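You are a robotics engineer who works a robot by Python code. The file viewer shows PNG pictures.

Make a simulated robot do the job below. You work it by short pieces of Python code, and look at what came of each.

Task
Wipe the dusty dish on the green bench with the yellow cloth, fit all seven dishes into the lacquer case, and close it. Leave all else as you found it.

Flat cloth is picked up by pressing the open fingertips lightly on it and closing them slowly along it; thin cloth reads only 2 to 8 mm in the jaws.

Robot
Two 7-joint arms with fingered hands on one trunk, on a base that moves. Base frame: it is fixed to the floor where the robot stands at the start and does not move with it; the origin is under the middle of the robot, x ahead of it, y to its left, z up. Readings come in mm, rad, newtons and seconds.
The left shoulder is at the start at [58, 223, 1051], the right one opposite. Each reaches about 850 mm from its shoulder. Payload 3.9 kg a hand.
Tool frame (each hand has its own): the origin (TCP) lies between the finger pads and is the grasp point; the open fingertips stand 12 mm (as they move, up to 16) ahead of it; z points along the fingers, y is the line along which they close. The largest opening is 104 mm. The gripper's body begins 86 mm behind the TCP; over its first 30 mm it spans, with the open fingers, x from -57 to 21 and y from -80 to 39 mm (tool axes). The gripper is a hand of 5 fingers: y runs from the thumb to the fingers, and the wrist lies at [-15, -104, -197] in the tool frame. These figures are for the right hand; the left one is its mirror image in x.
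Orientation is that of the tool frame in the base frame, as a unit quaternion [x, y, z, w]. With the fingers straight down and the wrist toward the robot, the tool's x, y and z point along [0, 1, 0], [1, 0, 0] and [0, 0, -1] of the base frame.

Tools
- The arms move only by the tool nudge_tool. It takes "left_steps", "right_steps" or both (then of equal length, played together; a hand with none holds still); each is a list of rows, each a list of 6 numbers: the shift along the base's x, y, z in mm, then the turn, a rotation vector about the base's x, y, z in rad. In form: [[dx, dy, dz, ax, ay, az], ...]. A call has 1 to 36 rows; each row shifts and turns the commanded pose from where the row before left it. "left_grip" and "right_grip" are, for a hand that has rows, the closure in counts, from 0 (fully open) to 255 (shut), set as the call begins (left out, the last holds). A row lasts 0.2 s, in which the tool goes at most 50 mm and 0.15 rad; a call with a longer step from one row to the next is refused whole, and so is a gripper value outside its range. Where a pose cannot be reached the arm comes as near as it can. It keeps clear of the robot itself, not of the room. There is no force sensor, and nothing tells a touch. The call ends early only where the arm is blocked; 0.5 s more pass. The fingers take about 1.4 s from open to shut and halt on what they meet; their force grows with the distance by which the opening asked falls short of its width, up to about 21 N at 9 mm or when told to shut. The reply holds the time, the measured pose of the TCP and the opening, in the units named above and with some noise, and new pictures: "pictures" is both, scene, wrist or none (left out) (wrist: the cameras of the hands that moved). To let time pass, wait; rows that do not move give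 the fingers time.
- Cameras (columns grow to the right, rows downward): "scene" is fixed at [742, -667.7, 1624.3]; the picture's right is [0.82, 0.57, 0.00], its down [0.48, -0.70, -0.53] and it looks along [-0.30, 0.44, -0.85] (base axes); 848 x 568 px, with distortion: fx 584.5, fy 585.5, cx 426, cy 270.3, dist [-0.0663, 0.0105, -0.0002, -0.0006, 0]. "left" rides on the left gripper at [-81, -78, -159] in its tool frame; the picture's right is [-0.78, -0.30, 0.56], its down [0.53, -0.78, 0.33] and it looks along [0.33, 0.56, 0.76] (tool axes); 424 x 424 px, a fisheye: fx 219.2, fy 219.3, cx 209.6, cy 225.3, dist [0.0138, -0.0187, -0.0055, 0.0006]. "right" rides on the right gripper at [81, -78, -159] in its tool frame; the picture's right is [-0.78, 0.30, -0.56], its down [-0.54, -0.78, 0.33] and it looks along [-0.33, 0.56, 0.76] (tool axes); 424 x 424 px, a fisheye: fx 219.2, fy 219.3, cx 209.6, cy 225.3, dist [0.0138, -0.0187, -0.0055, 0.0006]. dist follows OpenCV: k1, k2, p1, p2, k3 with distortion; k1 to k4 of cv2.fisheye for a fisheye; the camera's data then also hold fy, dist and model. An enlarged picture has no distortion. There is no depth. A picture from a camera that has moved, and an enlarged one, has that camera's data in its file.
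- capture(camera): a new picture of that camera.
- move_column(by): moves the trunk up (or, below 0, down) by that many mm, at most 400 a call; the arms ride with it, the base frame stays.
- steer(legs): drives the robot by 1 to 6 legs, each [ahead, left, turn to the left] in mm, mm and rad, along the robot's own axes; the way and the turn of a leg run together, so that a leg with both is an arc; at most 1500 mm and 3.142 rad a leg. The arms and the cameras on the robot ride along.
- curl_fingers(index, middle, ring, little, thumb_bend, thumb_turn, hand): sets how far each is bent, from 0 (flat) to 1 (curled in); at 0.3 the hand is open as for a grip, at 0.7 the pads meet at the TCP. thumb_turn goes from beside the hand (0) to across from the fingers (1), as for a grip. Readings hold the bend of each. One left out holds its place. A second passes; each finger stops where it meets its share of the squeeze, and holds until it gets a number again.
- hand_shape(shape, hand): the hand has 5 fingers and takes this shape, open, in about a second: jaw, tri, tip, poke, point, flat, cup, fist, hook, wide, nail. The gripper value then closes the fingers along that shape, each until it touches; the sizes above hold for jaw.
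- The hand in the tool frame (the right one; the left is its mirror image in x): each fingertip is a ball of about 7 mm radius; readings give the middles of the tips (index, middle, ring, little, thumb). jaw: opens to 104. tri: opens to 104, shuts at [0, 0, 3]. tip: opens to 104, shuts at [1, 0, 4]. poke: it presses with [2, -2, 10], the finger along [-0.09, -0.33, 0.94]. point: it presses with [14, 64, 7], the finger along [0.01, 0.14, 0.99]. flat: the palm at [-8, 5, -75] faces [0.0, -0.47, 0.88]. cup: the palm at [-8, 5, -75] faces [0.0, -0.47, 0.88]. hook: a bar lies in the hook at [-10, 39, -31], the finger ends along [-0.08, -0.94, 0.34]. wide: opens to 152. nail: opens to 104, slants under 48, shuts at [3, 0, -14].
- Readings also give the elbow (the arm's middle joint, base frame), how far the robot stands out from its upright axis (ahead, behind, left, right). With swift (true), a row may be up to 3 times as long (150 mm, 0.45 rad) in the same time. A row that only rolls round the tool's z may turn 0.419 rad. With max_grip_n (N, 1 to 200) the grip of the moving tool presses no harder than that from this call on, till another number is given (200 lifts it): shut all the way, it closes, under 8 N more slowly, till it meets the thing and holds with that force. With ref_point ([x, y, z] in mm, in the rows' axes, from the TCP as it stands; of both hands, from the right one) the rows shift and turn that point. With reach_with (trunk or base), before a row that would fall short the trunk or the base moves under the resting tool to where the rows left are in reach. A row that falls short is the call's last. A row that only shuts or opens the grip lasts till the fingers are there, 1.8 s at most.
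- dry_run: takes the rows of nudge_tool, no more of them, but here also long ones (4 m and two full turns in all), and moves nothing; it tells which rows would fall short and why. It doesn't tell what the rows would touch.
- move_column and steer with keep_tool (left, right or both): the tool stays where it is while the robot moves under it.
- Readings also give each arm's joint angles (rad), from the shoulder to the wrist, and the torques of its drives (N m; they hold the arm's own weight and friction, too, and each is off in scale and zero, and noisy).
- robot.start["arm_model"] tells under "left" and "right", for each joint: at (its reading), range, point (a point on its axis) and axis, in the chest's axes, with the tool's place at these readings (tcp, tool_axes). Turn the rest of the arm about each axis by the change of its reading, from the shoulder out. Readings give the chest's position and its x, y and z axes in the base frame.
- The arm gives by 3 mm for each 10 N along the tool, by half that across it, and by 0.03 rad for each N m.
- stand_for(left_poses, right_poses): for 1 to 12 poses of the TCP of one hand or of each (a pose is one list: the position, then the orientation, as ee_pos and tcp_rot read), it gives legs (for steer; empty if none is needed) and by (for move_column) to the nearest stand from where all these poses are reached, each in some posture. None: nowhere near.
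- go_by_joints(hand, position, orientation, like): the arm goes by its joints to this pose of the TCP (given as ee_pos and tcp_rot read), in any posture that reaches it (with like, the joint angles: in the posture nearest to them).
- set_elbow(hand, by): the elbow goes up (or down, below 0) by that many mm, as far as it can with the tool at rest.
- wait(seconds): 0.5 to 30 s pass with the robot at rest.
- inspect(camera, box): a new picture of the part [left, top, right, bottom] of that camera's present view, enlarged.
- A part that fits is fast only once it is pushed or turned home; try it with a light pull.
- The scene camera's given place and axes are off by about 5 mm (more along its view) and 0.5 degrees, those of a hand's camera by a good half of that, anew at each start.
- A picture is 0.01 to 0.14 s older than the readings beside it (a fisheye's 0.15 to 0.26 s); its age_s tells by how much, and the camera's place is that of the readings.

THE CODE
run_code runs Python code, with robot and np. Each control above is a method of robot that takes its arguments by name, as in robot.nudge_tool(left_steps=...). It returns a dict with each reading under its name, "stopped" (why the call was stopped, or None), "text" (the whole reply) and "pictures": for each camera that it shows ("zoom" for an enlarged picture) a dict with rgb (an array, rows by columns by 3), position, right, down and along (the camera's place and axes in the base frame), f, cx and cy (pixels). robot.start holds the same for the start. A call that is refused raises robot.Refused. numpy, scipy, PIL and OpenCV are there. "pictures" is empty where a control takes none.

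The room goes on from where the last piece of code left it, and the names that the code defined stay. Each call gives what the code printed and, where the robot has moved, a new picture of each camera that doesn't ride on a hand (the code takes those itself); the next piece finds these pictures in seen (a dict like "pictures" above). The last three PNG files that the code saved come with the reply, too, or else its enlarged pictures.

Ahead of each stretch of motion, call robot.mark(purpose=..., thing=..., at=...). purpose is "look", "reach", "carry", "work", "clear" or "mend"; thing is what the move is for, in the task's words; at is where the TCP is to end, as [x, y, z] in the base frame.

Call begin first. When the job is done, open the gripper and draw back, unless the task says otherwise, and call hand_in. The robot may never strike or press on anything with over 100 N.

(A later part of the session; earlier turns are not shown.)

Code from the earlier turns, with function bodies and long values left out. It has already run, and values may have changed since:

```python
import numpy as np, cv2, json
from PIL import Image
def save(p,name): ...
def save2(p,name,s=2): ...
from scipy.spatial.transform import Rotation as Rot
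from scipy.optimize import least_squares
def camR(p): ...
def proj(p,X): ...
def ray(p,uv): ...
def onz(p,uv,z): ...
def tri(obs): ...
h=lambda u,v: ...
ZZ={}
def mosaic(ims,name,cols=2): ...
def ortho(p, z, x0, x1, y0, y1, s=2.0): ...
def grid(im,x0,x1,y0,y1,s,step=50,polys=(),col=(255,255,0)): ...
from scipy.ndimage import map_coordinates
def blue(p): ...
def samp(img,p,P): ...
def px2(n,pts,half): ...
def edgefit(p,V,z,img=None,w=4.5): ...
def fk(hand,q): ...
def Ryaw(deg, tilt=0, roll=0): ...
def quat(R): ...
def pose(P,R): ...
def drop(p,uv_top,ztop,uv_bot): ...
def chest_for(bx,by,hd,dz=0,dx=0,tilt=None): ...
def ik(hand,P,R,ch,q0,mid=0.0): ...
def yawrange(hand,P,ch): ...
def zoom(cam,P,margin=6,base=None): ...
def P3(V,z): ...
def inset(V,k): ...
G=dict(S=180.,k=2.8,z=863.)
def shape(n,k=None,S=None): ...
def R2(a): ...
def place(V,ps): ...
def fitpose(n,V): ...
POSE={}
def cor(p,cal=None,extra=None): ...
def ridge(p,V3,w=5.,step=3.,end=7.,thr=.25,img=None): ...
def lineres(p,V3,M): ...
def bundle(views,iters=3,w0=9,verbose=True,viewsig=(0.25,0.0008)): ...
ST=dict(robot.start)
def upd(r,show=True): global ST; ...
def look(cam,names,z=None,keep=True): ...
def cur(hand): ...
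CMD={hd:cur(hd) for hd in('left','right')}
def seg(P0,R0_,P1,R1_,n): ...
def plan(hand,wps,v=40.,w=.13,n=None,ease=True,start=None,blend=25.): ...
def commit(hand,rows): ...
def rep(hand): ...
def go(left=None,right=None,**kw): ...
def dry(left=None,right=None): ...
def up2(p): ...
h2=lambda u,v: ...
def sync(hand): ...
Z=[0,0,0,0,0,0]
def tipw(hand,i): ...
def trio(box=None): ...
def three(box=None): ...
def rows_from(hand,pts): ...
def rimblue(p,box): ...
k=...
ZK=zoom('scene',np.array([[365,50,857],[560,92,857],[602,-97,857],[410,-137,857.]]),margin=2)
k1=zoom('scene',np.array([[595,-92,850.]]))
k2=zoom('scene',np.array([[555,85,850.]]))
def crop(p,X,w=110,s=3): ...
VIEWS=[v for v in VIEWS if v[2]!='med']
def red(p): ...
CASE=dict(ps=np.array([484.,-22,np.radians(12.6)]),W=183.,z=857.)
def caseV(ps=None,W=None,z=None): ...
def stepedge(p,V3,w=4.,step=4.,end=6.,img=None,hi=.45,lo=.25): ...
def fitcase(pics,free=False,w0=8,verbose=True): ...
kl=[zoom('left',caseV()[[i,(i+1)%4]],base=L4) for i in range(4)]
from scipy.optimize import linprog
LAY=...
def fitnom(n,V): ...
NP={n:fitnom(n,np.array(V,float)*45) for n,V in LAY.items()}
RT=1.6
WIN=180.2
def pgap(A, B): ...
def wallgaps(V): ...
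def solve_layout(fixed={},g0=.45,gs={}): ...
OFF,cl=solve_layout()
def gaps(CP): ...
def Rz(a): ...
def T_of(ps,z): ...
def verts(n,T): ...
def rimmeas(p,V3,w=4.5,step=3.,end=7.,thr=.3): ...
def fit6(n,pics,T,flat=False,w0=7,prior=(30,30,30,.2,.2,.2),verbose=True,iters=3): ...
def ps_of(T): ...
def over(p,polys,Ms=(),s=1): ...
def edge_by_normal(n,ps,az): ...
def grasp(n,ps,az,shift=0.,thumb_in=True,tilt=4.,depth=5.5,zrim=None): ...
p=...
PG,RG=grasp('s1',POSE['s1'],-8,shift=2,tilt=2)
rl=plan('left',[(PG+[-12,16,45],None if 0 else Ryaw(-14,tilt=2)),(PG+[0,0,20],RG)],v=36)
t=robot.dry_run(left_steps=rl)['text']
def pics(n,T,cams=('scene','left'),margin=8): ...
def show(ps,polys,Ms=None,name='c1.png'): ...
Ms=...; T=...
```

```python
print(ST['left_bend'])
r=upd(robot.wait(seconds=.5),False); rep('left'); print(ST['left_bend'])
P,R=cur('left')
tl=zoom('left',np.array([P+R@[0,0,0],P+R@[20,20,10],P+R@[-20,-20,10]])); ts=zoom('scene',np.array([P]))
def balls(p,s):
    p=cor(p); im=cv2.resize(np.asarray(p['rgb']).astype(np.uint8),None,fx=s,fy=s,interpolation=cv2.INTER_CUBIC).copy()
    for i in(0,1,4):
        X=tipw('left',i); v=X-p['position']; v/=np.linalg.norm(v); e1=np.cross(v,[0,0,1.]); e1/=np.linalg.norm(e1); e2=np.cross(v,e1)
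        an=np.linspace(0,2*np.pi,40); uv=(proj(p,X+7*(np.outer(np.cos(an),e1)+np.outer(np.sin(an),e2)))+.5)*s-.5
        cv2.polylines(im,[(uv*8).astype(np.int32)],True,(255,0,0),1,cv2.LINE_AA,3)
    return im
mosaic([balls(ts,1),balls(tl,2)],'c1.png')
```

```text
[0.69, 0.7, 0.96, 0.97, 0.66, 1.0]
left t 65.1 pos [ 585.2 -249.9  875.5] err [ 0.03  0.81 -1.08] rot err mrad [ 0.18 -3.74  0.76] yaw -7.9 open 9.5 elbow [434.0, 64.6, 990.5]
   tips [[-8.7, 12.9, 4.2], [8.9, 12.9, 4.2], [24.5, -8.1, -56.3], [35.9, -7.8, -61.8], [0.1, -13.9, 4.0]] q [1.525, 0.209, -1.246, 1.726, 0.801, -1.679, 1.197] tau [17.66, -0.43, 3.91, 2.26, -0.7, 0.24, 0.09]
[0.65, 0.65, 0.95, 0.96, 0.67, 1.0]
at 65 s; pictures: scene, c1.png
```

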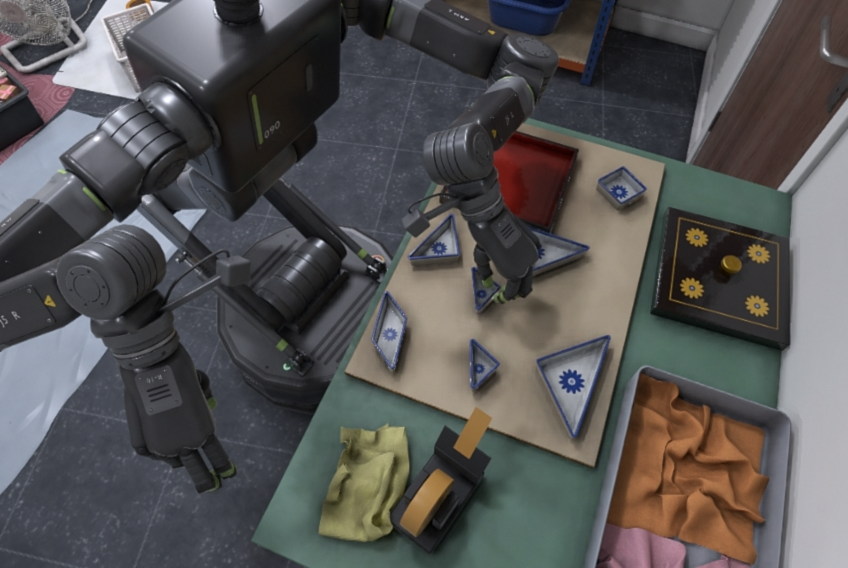

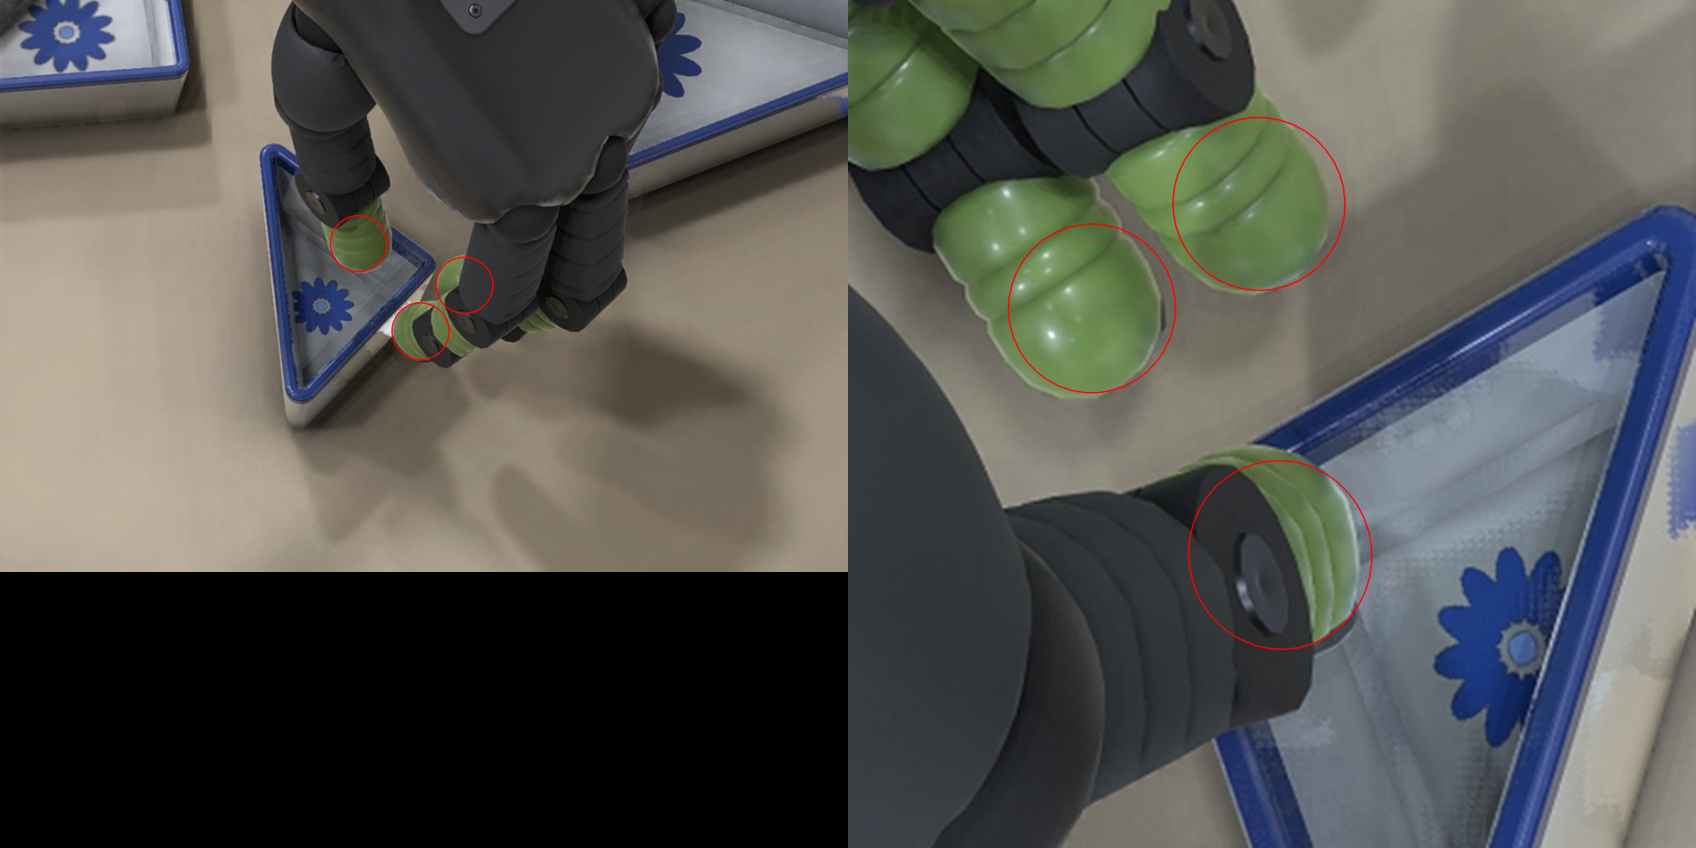

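```python
for nm,a_,b_ in[('index DIP',(428,328),(1210-848,30)),('thumb IP',(317,205),(1262-848,585))]:
    X,e=tri([(cor(ts),a_),(cor(tl),h(*b_))]); print(nm,R.T@(X-P),e)
r=go(left=plan('left',[(PG+[0,-.5,.5],RG)],v=12,n=2))
r=go(left=[Z],left_grip=255)
T=T_of(POSE['s1'],G['z']); pp=[cor(p) for p in pics('s1',T)]
T1,Ms=fit6('s1',pp,T); show(pp,[verts('s1',T1)],Ms)
fit6('s1',pp[:1],T,flat=True); fit6('s1',pp[1:],T,flat=True);
```

```text
index DIP [-16.92  18.04 -13.95] [np.float64(0.9), np.float64(0.9)]
thumb IP [ -7.88 -22.89 -15.57] [np.float64(0.6), np.float64(0.6)]
left t 65.8 pos [ 586.8 -249.7  856.8] err [ 1.63  1.51 -0.28] rot err mrad [ 0.2  -3.72  2.07] yaw -7.8 open 9.8 elbow [436.8, 67.7, 981.3]
   tips [[-8.7, 12.9, 4.2], [8.9, 12.9, 4.2], [24.5, -8.1, -56.3], [35.9, -7.8, -61.8], [0.1, -13.9, 4.0]] q [1.492, 0.213, -1.267, 1.724, 0.77, -1.651, 1.201] tau [17.98, -1.38, 3.7, 2.38, -0.63, 0.19, 0.03]
["left joints allow a turn about the tool's z of: [2.618, -1.92]"]
left t 66.8 pos [ 586.6 -250.   856.8] err [ 1.43  1.21 -0.28] rot err mrad [ 1.71 -2.4   2.05] yaw -7.8 open 0.2 elbow [435.6, 65.9, 981.3]
   tips [[-8.9, 5.9, 3.7], [8.8, 8.0, 3.3], [24.8, -6.3, -58.1], [37.2, -7.2, -65.0], [0.6, -7.7, 3.2]] q [1.492, 0.213, -1.267, 1.724, 0.771, -1.653, 1.201] tau [17.54, -0.9, 3.89, 2.52, -0.82, 0.25, 0.13]
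["left joints allow a turn about the tool's z of: [2.618, -1.92]"]
s1 at [ 567.08 -249.08  857.  ] yaw -56.57 tilt deg [-0.24  0.32] sd [0.1  0.19 0.26] [0.89 1.02 0.23] [[(22, -0.03), (8, -0.14)], [(19, -0.04), (8, 0.01), (4, -0.31)]]
s1 at [ 567.09 -249.07  856.51] yaw -56.87 tilt deg [ 0. -0.] sd [0.12 0.21 0.  ] [0.   0.   0.24] [[(22, -0.01), (9, 0.0)]]
s1 at [ 567.23 -248.8   856.51] yaw -55.98 tilt deg [-0. -0.] sd [0.12 0.21 0.  ] [0.   0.   0.28] [[(19, -0.08), (8, -0.09), (4, -0.4)]]
at 67 s; pictures: scene, c1.png
```

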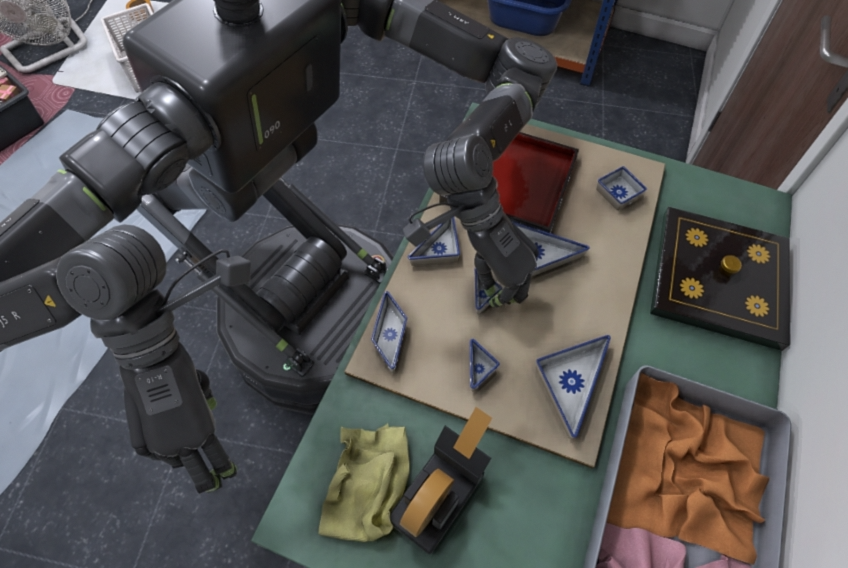

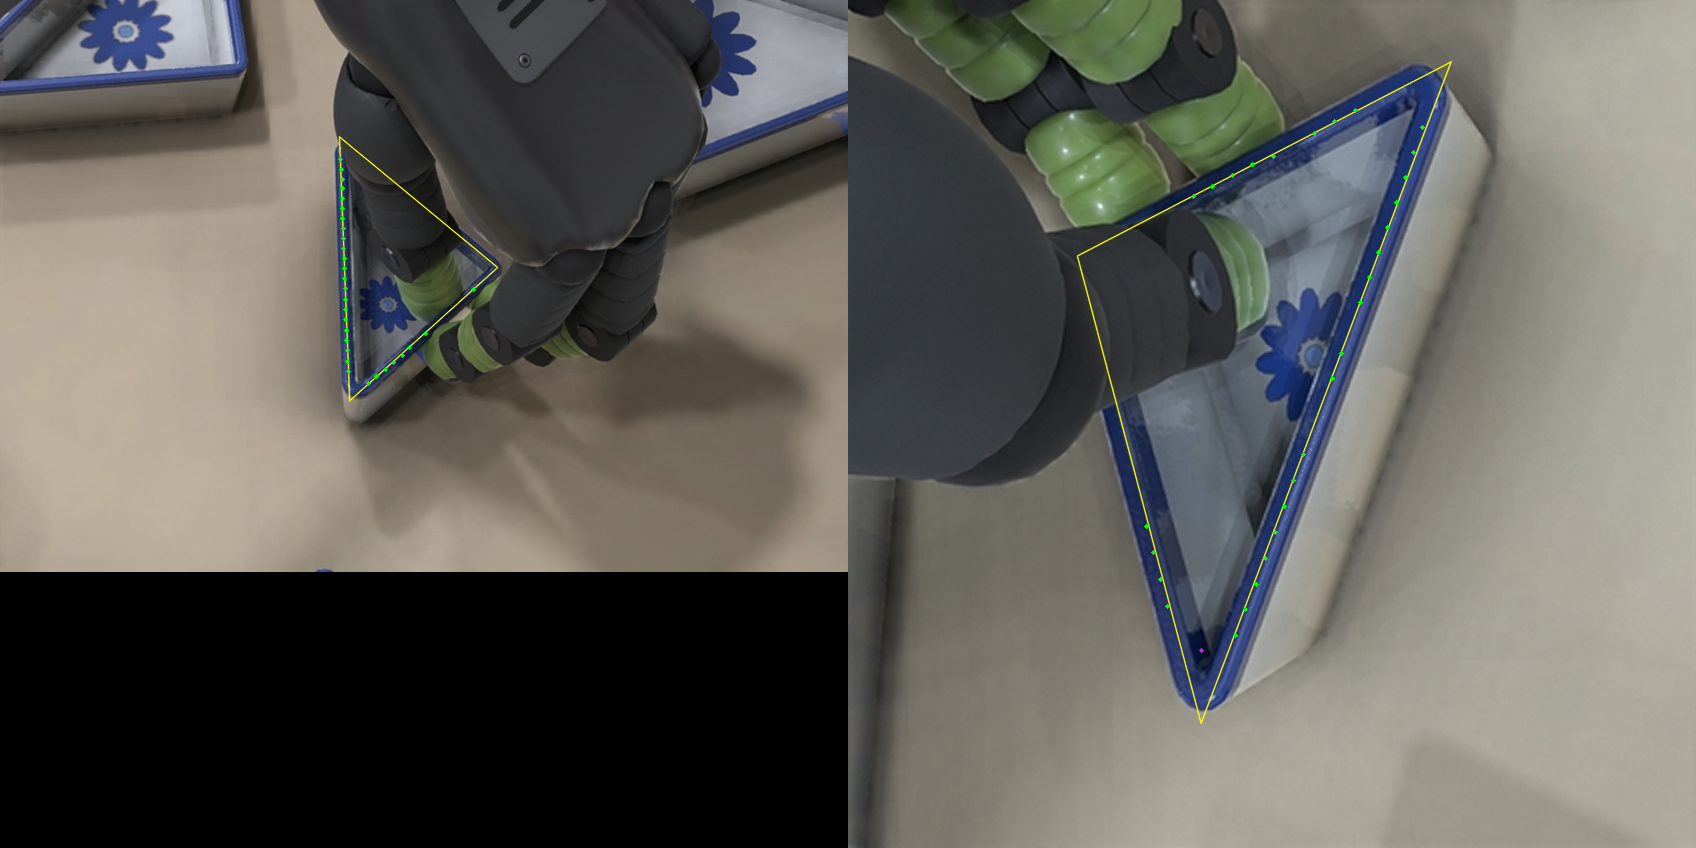

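```python
def inhand(T,hand='left'):
    P,R=cur(hand); return (R.T@T[0],R.T@(T[1]-P))
def dish_now(IH,hand='left'):
    P,R=cur(hand); return (R@IH[0],P+R@IH[1])
def hand_for(T,IH):
    R=T[0]@IH[0].T; return T[1]-R@IH[1],R
def c2w(ps): c=CASE['ps']; return np.r_[c[:2]+R2(c[2])@ps[:2],ps[2]+c[2]]
def w2c(ps): c=CASE['ps']; return np.r_[R2(-c[2])@(ps[:2]-c[:2]),(ps[2]-c[2]+np.pi)%(2*np.pi)-np.pi]
def casepics(): return zoom('scene',caseV(W=195),margin=2)
ZS=859.7   # rim middle of a seated dish, first guess
Tg=T_of(np.r_[567.1,-249.0,np.radians(-56.6)],G['z']); IH=inhand(Tg)
fitcase([cor(casepics())])
TG={'s1':NP['s1'][0]+[2.3,-.3,0]}
PH,RH=hand_for(T_of(c2w(TG['s1']+[-5,6,0]),ZS+5),IH); print(PH,np.degrees(np.arctan2(RH[1,1],RH[0,1])))
robot.mark(purpose='carry',thing='small triangular dish',at=hand_for(T_of(c2w(TG['s1']),ZS),IH)[0].round().tolist())
P0,R0c=CMD['left']
rl=plan('left',[(P0+[0,0,22],R0c),(P0+[-6,18,42],None),(np.r_[PH[:2]+[2,-8],P0[2]+42],RH),(PH+[0,0,22],RH),(PH,RH)],v=30,w=.13)
t=robot.dry_run(left_steps=rl)['text']; print(len(rl),t)
if t.startswith('every'):
    r=go(left=rl)
    T=dish_now(IH); print('expected',T[1],np.degrees(ps_of(T)[2]))
    pp=[cor(p) for p in pics('s1',T,margin=14)]
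    T1,Ms=fit6('s1',pp,T); show(pp,[verts('s1',T1),caseV()],Ms)
```

```text
case [485.39 -20.57] 12.13 W 183.21 z 855.19 [(61, [0.02, 0.0])]
[549.32 -61.62 864.99] 60.94381532577281
14 every row is in reach
left fingertips at the last pose, as now bent (base frame): [[562.0, -61.0, 860.0], [547.0, -50.0, 859.0], [527.0, -54.0, 922.0], [516.0, -49.0, 928.0], [547.0, -67.0, 861.0]]
left t 70.8 pos [551.3 -62.3 864.5] err [ 1.98 -0.68 -0.49] rot err mrad [ 4.05  2.86 -2.27] yaw 60.8 open 0.2 elbow [412.3, 147.7, 1123.8]
   tips [[-6.3, 7.0, 3.4], [9.4, 6.6, 3.1], [25.6, -4.8, -65.5], [36.9, -6.3, -69.5], [0.3, -4.6, 3.6]] q [1.984, 0.469, -1.824, 1.881, 1.344, -1.847, 2.416] tau [17.34, -0.24, 3.63, -1.09, -0.49, -0.37, 0.08]
["left joints allow a turn about the tool's z of: [5.061, -1.222]"]
expected [543.25 -80.09 864.17] 12.001981518294924
s1 at [545.81 -77.36 864.71] yaw 17.33 tilt deg [ 1.1  -0.74] sd [0.22 0.29 0.43] [0.96 1.24 0.81] [[(20, -0.05), (5, 0.04), (5, -0.19)], [(18, -0.01), (7, -0.26), (8, -0.04)]]
at 71 s; pictures: scene, c1.png
```

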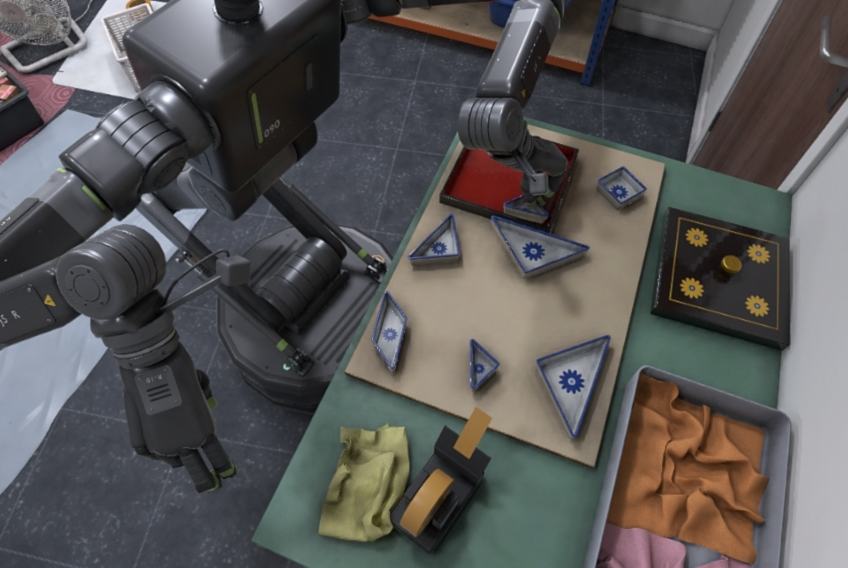

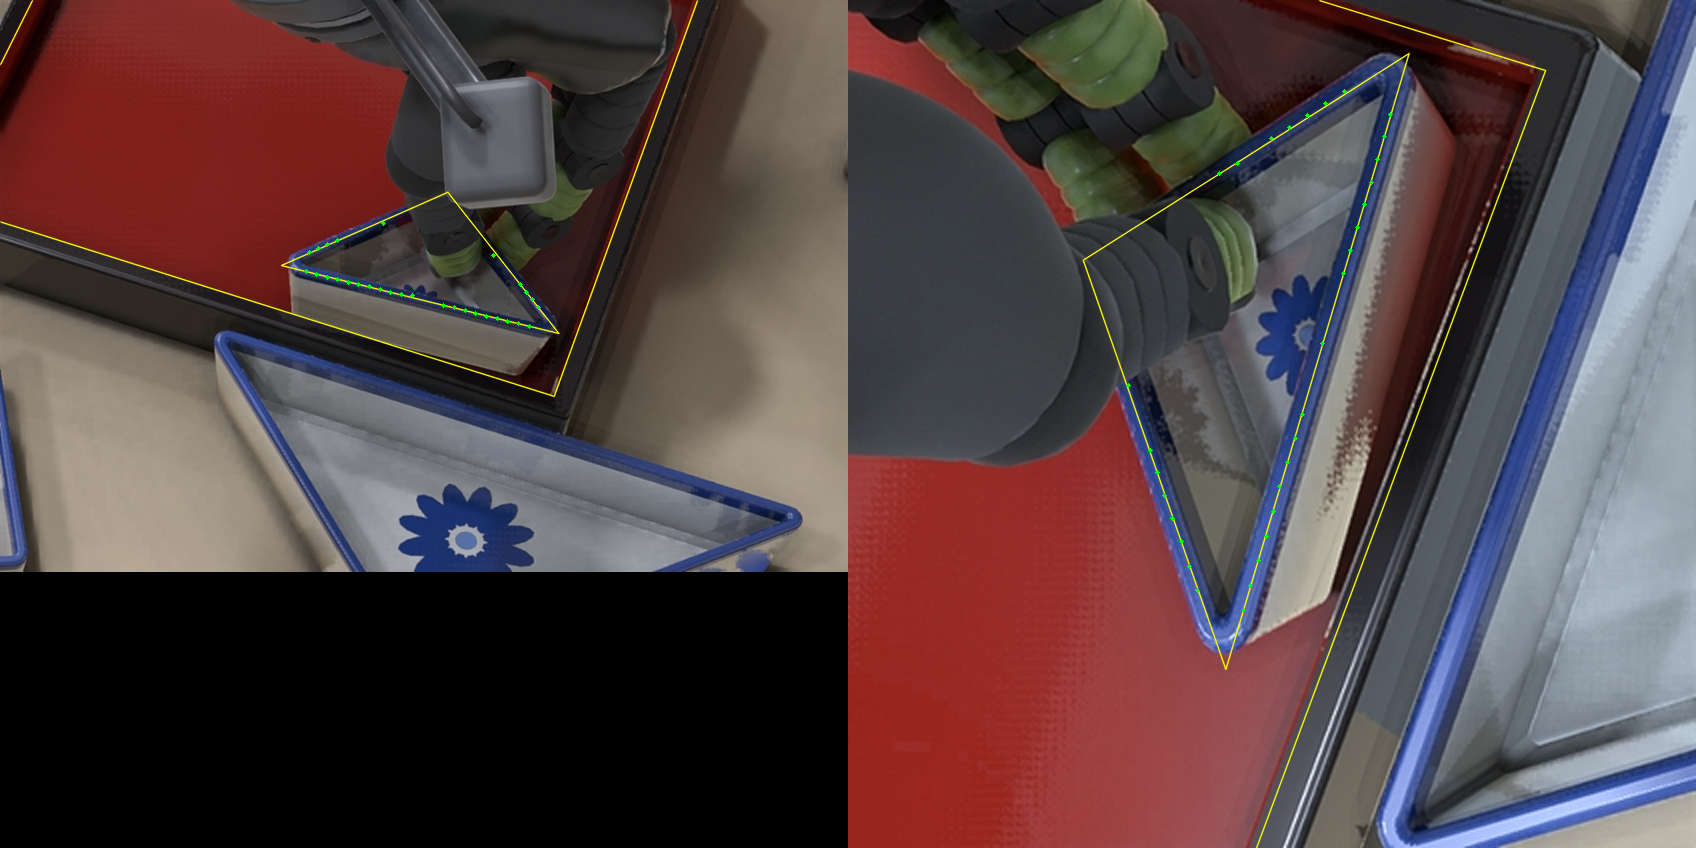

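```python
def delta(Tm,Tt,tilt=False,hand='left'):
    """commanded hand pose that takes the dish from Tm to Tt"""
    P,R=cur(hand)
    D=Tt[0]@Tm[0].T if tilt else Rz(ps_of(Tt)[2]-ps_of(Tm)[2])
    Pn=Tt[1]+D@(P-Tm[1]); return CMD[hand][0]+Pn-P, D@CMD[hand][1]
def check(n,T,flat=False,others=(),cams=('scene','left'),w0=5,prior=(30,30,30,.03,.03,.2),margin=14):
    pp=[cor(p) for p in pics(n,T,cams=cams,margin=margin)]
    fitcase([cor(casepics())],w0=5)
    T1,Ms=fit6(n,pp,T,flat=flat,w0=w0,prior=prior); show(pp,[verts(n,T1),caseV()]+[verts(m,T_of(c2w(CP[m]),ZS)) for m in others],Ms)
    return T1,pp
CP={}
IH=inhand(T1)
Pn,Rn=delta(T1,T_of(c2w(TG['s1']+[0,.8,0]),ZS+.5))
r=go(left=plan('left',[(Pn,Rn)],n=3))
T1,pp=check('s1',dish_now(IH)); gaps({'s1':w2c(ps_of(T1))})
for p in pp: fit6('s1',[p],T_of(ps_of(T1),T1[1][2]),flat=True)
```

```text
left t 71.9 pos [553.9 -67.9 861.2] err [1.76 0.37 0.73] rot err mrad [5.84 2.91 4.83] yaw 56.0 open 0.2 elbow [409.9, 145.4, 1135.7]
   tips [[-6.3, 7.0, 3.4], [8.0, 7.3, 3.5], [25.6, -4.8, -65.5], [36.9, -6.3, -69.5], [0.7, -6.4, 3.1]] q [2.039, 0.454, -1.888, 1.895, 1.346, -1.766, 2.363] tau [16.2, -0.41, 3.17, -1.05, -0.4, -0.12, 0.05]
["left joints allow a turn about the tool's z of: [4.887, -0.873]"]
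case [485.28 -20.6 ] 12.03 W 183.21 z 855.19 [(95, [-0.03, -0.13, -0.75, -0.28])]
s1 at [546.38 -82.8  861.3 ] yaw 11.04 tilt deg [ 1.83 -1.89] sd [0.21 0.32 0.46] [0.78 1.03 0.67] [[(20, -0.06), (8, 0.09), (10, -0.22)], [(18, 0.01), (9, -0.54), (10, 0.01)]]
  s1 off [1.79 1.43] rot -0.99 {'far': 2.78, 'right': 1.67} {}
s1 at [545.77 -83.23 861.3 ] yaw 10.00 tilt deg [ 0. -0.] sd [0.23 0.12 0.  ] [0.  0.  0.3] [[(20, -0.11), (8, -0.52), (10, -0.17)]]
s1 at [546.25 -82.94 861.3 ] yaw 10.40 tilt deg [ 0. -0.] sd [0.21 0.11 0.  ] [0.   0.   0.26] [[(19, -0.13), (10, -0.61), (10, -0.17)]]
at 72 s; pictures: scene, c1.png
```

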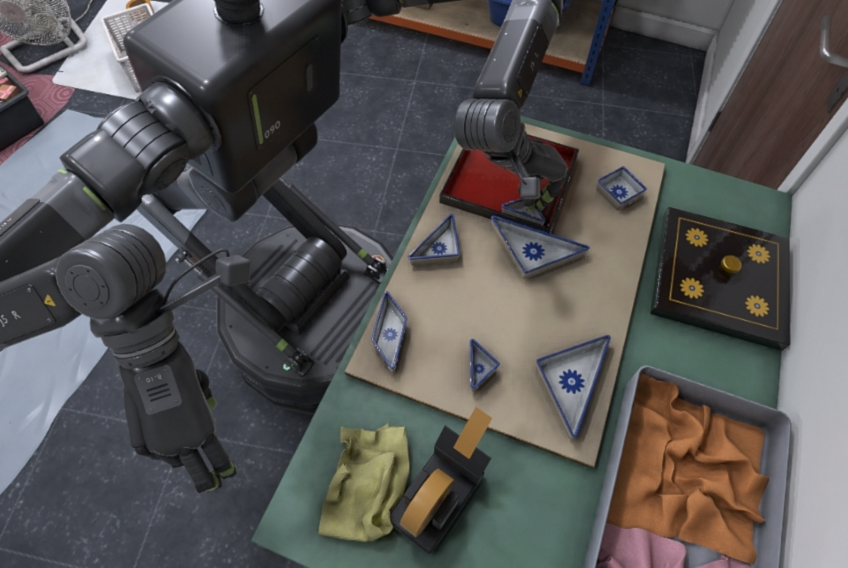

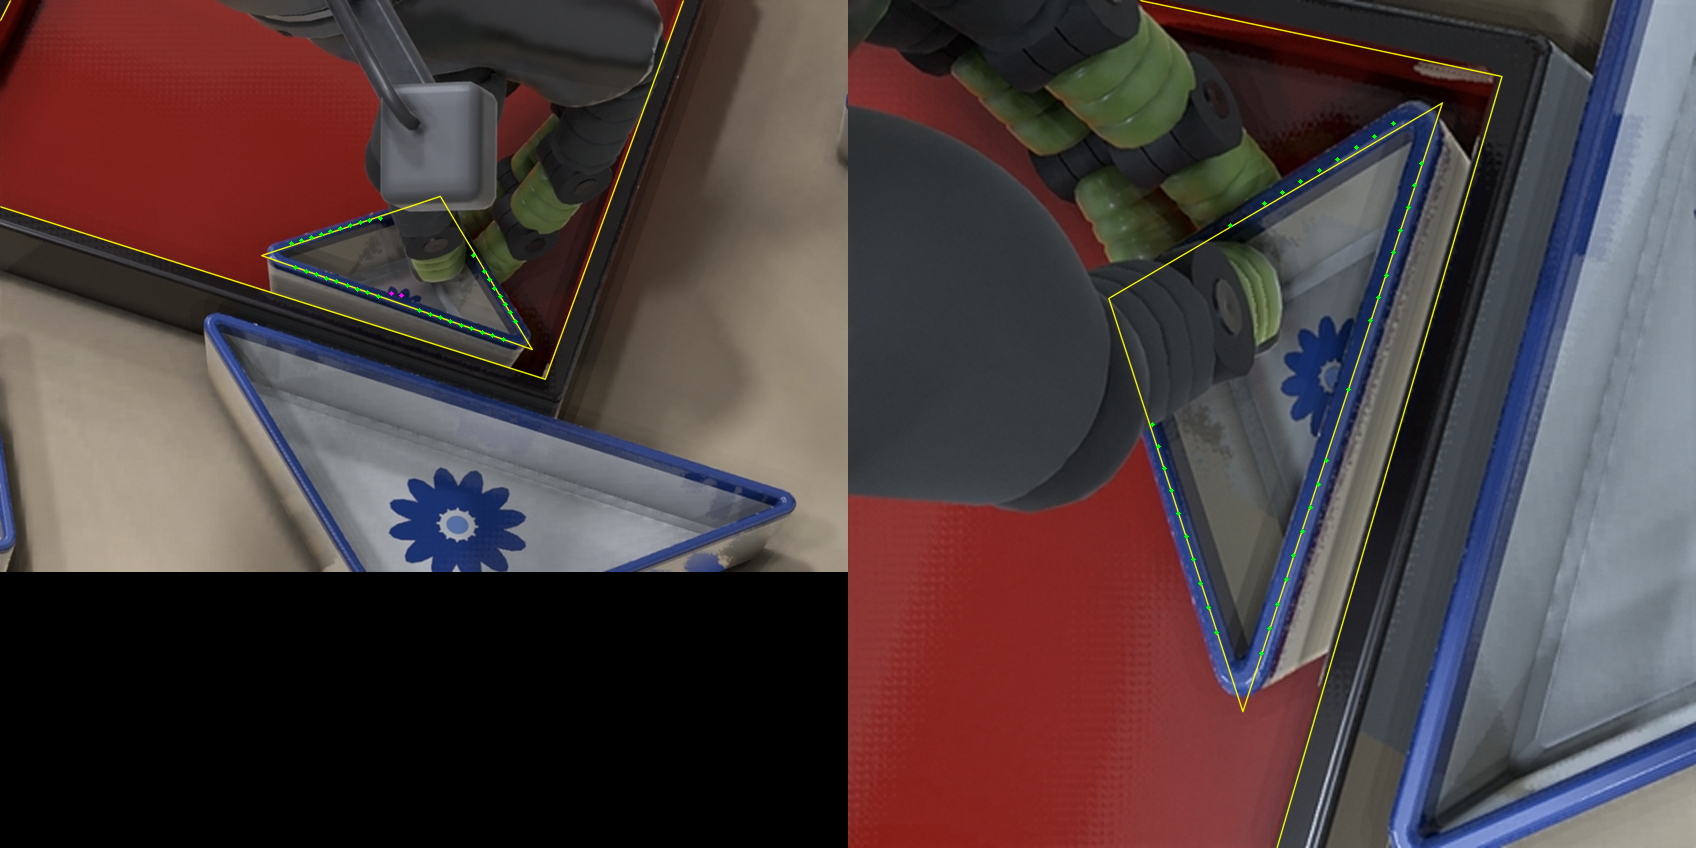

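```python
import matplotlib; matplotlib.use('Agg'); import matplotlib.pyplot as plt
def strip(p,V,i,w=6,res=.05):
    a,b=V[i],V[(i+1)%len(V)]; L=np.linalg.norm(b-a); t=(b-a)/L; X=(a+b)/2; v=X-p['position']; m=np.cross(v,t); m/=np.linalg.norm(m)
    if m@(X-V.mean(0))<0: m=-m
    oo=np.arange(-w,w,res); ss=np.linspace(-L*.25,L*.25,40); im=np.asarray(p['rgb']).astype(float)
    out=np.array([[samp(im[...,c],p,X+s*t+oo[:,None]*m) for c in range(3)] for s in ss]); return oo,np.nanmedian(out,0).T,np.degrees(np.arcsin(m[2]))
fig,ax=plt.subplots(4,3,figsize=(16,12)); ax=ax.ravel(); k=0
for n in['b2','s2','par','sq']:
    V=verts(n,T_of(POSE[n],G['z']))
    for i in range(3):
        oo,c,ph=strip(cor(ZZ[n]),V,i)
        for j,col in enumerate('rgb'): ax[k].plot(oo,c[:,j],col)
        ax[k].set_title('%s edge %d phi %.0f'%(n,i,ph)); ax[k].set_xticks(np.arange(-6,7)); ax[k].grid(); k+=1
plt.tight_layout(); plt.savefig('c1.png',dpi=90); plt.close()
```

```text
Traceback (most recent call last):
  File "code47", line 2, in <module>
    import matplotlib; matplotlib.use('Agg'); import matplotlib.pyplot as plt
    ^^^^^^^^^^^^^^^^^
ModuleNotFoundError: No module named 'matplotlib'
at 72 s; pictures: none, as the robot has not moved
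```

```python
def strip(p,V,i,w=6,res=.03):
    a,b=V[i],V[(i+1)%len(V)]; L=np.linalg.norm(b-a); t=(b-a)/L; X=(a+b)/2; v=X-p['position']; m=np.cross(v,t); m/=np.linalg.norm(m)
    if m@(X-V.mean(0))<0: m=-m
    oo=np.arange(-w,w,res); ss=np.linspace(-L*.25,L*.25,40); im=np.asarray(p['rgb']).astype(float)
    out=np.array([[samp(im[...,c],p,X+s*t+oo[:,None]*m) for c in range(3)] for s in ss]); return oo,np.nan_to_num(np.nanmedian(out,0).T),np.degrees(np.arcsin(m[2]))
def panel(p,V,i,title):
    oo,c,ph=strip(p,V,i); im=np.full((300,len(oo),3),255,np.uint8); im[:60]=c.astype(np.uint8)[None]
    for o in range(-5,6): x=int((o+6)/.03); cv2.line(im,(x,50),(x,300),(150,150,150) if o else (0,0,0),1)
    for j,col in enumerate([(255,0,0),(0,160,0),(0,0,255)]): cv2.polylines(im,[np.c_[np.arange(len(oo)),299-c[:,j]].astype(np.int32)],False,col,1,cv2.LINE_AA)
    cv2.putText(im,'%s e%d phi %.0f'%(title,i,ph),(5,80),0,.55,(0,0,0),1); im[:,-3:]=0; return im
ims=[]
for n in['b2','s2','par','sq']:
    V=verts(n,T_of(POSE[n],G['z']))
    for i in range(3): ims.append(panel(cor(ZZ[n]),V,i,n))
for p in pp:
    for i in range(3): ims.append(panel(p,verts('s1',T1),i,'s1 '+p['cam']))
mosaic(ims,'c1.png',3)
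```

```text
at 72 s; pictures: c1.png
```

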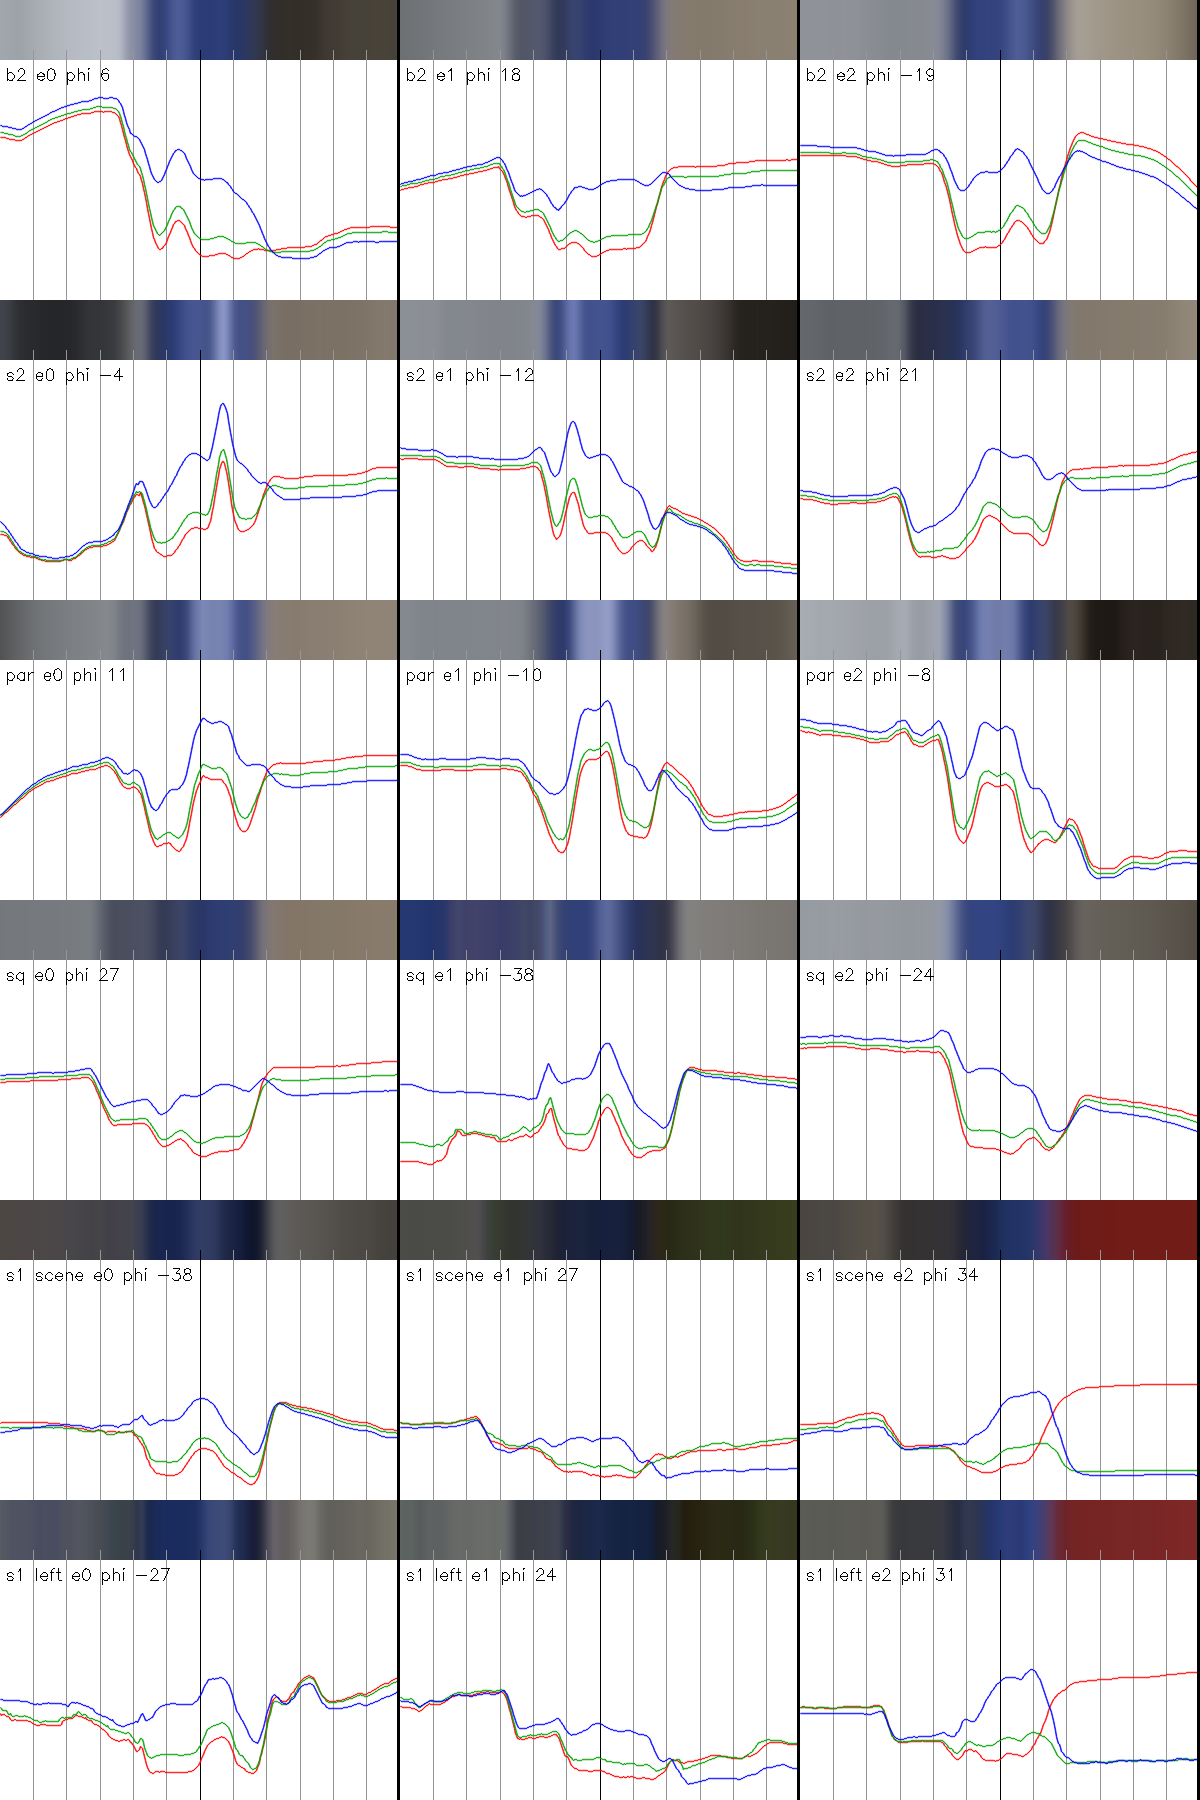

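```python
def rimmeas(p,V3,w=4.5,step=3.,end=7.,thr=.28,img=None):
    img=blue(p); a_=np.asarray(p['rgb']).astype(float); br=a_[...,2]-a_[...,0]; out=[]; H,W=img.shape; c=V3.mean(0)
    oo=np.arange(-w-2.5,w+2.51,.1)
    for i in range(len(V3)):
        a,b=V3[i],V3[(i+1)%len(V3)]; L=np.linalg.norm(b-a); t=(b-a)/L
        for s in np.arange(end,L-end+.01,step):
            X=a+t*s; v=X-p['position']
            if v@p['along']<.35*np.linalg.norm(v): continue
            m=np.cross(v,t); m/=np.linalg.norm(m)
            if m@(X-c)<0: m=-m
            Q=proj(p,X+oo[:,None]*m)
            if Q.min()<2 or Q[:,0].max()>W-3 or Q[:,1].max()>H-3: continue
            Qs=[proj(p,X+d*t+oo[:,None]*m) for d in(-.7,.7)]+[Q]
            r=np.mean([map_coordinates(img,q.T[::-1],order=1) for q in Qs],0); d=np.mean([map_coordinates(br,q.T[::-1],order=1) for q in Qs],0)
            th=max(thr,.45*r[20:-20].max()); on=r>th
            runs=[];j=0
            while j<len(on):
                if on[j]:
                    k=j
                    while k+1<len(on) and (on[k+1] or on[k+1:k+7].any() and r[k+1]>.12): k+=1
                    if k-j>=17: runs.append((j,k))
                    j=k+1
                else: j+=1
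            if not runs: continue
            j0,j1=min(runs,key=lambda q:abs(oo[q[0]]+1.6) if q[1]-q[0]>52 else abs((oo[q[0]]+oo[q[1]])/2)); wd=(j1-j0)*.1
            def fine(j,sg):
                if j<14 or j>len(oo)-15: return None
                ins=d[j-10:j-2].max() if sg>0 else d[j+3:j+11].max(); o=d[j+5:j+10].mean() if sg>0 else d[j-9:j-4].mean()
                if ins-o<10: return None
                hh=(ins+o)/2; k=j-sg*6
                for n_ in range(16):
                    if d[k]>=hh>d[k+sg]: return oo[k]+sg*.1*(d[k]-hh)/(d[k]-d[k+sg])
                    k+=sg
            if m[2]>0 and 2.3<wd<5.0: e=fine(j1,1); o=None if e is None else e-RT; kind=1
            elif m[2]<=0 and wd>2.3: e=fine(j0,-1); o=None if e is None else e+RT; kind=1 if wd<4.6 else 0
            elif wd>=5.0: e=fine(j0,-1); o=None if e is None else e+RT+.1; kind=0
            else: continue
            if o is None or abs(o)>w: continue
            q=proj(p,X+o*m)[0]; out.append((i,s/L,q[0],q[1],kind))
    return np.array(out).reshape(-1,5)
def ridge(p,V3,w=5.,**k):
    M=rimmeas(p,V3,w=w); return M[M[:,4]>0]
keepP=dict(POSE); Ms=bundle(VIEWS,iters=2,w0=3,verbose=True)
Vc=caseV(); zk=cor(casepics()); zk1=cor(k2)
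mosaic([panel(cor(ZK),Vc,i,'case') for i in range(4)]+[panel(cor(kl[0]),Vc,i,'case L') for i in range(2)],'c1.png',3)
```

```text
{'S': np.float64(179.91028771103316), 'k': np.float64(2.356690339392437), 'z': np.float64(857.4279423894199)} sd [0.37 0.05 1.6 ] pose sd [0.26 0.22 0.  ]
scene [-0.27 -0.07 -0.52] [ 3.31 -5.22 -3.53]
left [-2.5  -0.14 -0.18] [-2.68 -1.63 -0.66]
right [-1.4  -0.79  2.56] [ 5.   -1.76  4.31]
b1 [ 593.29 -134.41] -167.7
b2 [ 745.91 -300.04] 98.5
med [ 463.66 -215.65] -95.7
par [ 488.   -385.16] -67.7
s1 [ 564.78 -249.66] -52.8
s2 [ 625.7  -357.14] -57.4
sq [658.16  60.26] -113.8
[('s', 0, 'par', 63, 0.07), ('s', 0, 's1', 49, 0.05), ('s', 0, 's2', 50, 0.03), ('s', 0, 'sq', 54, 0.04), ('s', 0, 'b1', 121, 0.04), ('s', 0, 'b2', 124, 0.03), ('l', 0, 's1', 50, 0.05), ('l', 0, 's2', 41, 0.19), ('l', 0, 'b1', 123, 0.03), ('l', 0, 'b2', 107, 0.04), ('l', 0, 'sq', 26, 0.06), ('r', 0, 'par', 73, 0.03), ('r', 0, 's1', 47, 0.11), ('r', 0, 's2', 47, 0.06), ('r', 0, 'b1', 124, 0.1), ('r', 0, 'b2', 103, 0.13), ('r', 0, 'sq', 30, 0.4), ('l', 1, 'b1', 47, 0.07), ('l', 1, 'b2', 119, 0.06), ('l', 1, 's1', 45, 0.07), ('l', 1, 's2', 45, 0.07), ('l', 1, 'sq', 0, None), ('l', 1, 'par', 75, 0.05), ('r', 2, 'b2', 68, 0.15), ('r', 2, 's1', 43, 0.5), ('r', 2, 's2', 44, 0.18), ('r', 2, 'par', 68, 0.07), ('l', 3, 'b1', 26, 0.07), ('l', 3, 'b2', 13, 0.1), ('l', 3, 's1', 11, 0.15), ('l', 3, 's2', 31, 0.13), ('l', 3, 'sq', 48, 0.04), ('l', 3, 'par', 71, 0.06), ('l', 5, 'sq', 50, 0.08), ('l', 5, 'par', 71, 0.06), ('l', 5, 's1', 4, 0.3), ('l', 5, 's2', 46, 0.1), ('l', 6, 'sq', 51, 0.1), ('l', 6, 'par', 73, 0.05), ('l', 6, 's1', 25, 0.13), ('l', 6, 's2', 44, 0.07), ('l', 6, 'b1', 36, 0.13), ('l', 6, 'b2', 29, 0.12), ('l', 7, 'sq', 0, None), ('l', 7, 'par', 75, 0.06), ('l', 7, 's2',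 45, 0.07), ('l', 7, 'b1', 38, 0.03), ('l', 7, 'b2', 77, 0.03), ('l', 7, 'med', 79, 0.03), ('l', 7, 's1', 38, 0.06)]
{('left', 0): ([-0.15, 0.18, -0.31], [0.1, 0.2, -0.1]), ('left', 1): ([0.13, 0.0, 0.36], [-0.1, -0.5, 0.6]), ('left', 3): ([-0.04, 0.44, 0.42], [2.2, -0.3, 0.6]), ('left', 5): ([-0.4, -0.61, -0.03], [-2.0, 0.7, -1.5]), ('left', 6): ([0.03, -0.01, -1.0], [-0.9, 0.6, 0.3]), ('left', 7): ([0.4, -0.0, 0.58], [0.5, -0.7, 0.1]), ('right', 0): ([0.18, -0.05, 0.15], [0.4, -1.1, -0.8]), ('right', 2): ([-0.21, 0.04, -0.13], [-0.1, 1.0, 1.1])}
at 72 s; pictures: c1.png
```

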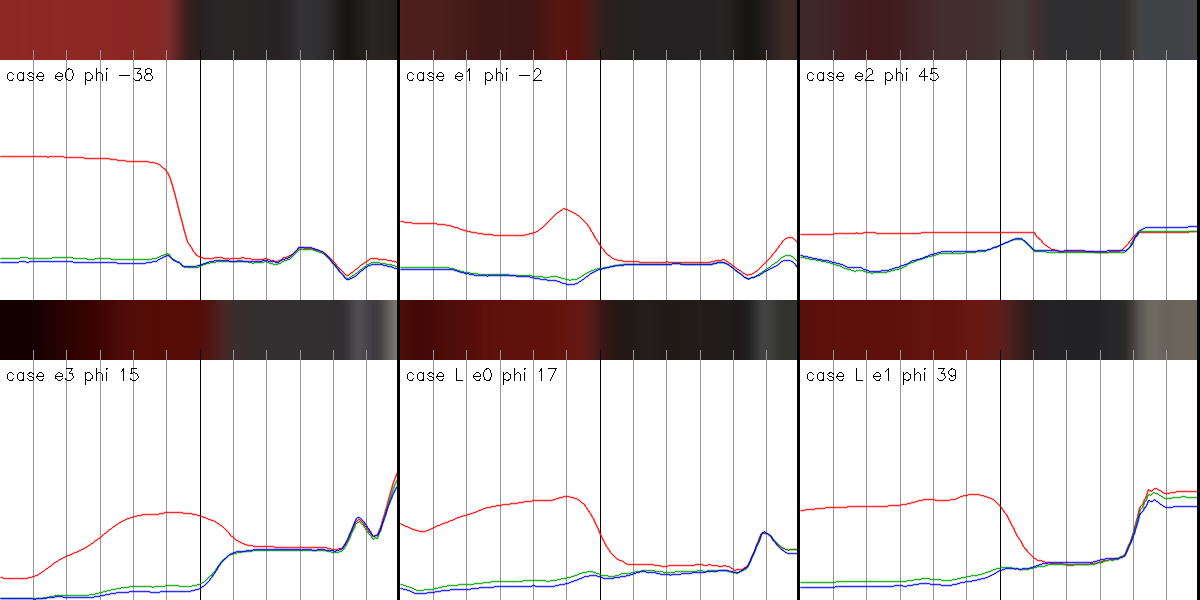

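```python
fitcase([cor(ZK),cor(k1),cor(k2)]+[cor(p) for p in kl[:2]],free=True)
WIN=CASE['W']-2.9; ZS=G['z']+3.2
T1,pp=check('s1',T1,w0=3); gaps({'s1':w2c(ps_of(T1))})
print(solve_layout(g0=.3))
```

```text
case [485.09 -20.59] 12.18 W 183.25 z 856.02 [(130, [-0.02, 0.02, -0.05]), (50, [-0.02, -0.03]), (31, [0.0]), (64, [0.16, -0.04, 0.54]), (46, [0.03, -0.33, 0.48])]
case [485.06 -20.57] 12.07 W 183.25 z 856.02 [(96, [-0.02, -0.04, -0.51, -0.04])]
s1 at [546.68 -82.74 862.14] yaw 11.69 tilt deg [ 2.4  -0.63] sd [0.2  0.32 0.48] [0.73 0.99 0.67] [[(22, -0.0), (8, 0.64), (7, -0.19)], [(19, -0.0), (9, -0.13), (9, 0.11)]]
  s1 off [2.26 1.32] rot -0.38 {'far': 2.11, 'right': 2.0} {}
({'b2': array([0.65, 1.47]), 'b1': array([1.47, 0.65]), 'med': array([1.38, 1.38]), 'par': array([1.71, 2.18]), 's2': array([ 0.47, -0.  ]), 'sq': array([1.94, 1.94]), 's1': array([ 0., -0.])}, np.float64(2.351360433432333))
at 72 s; pictures: c1.png
```

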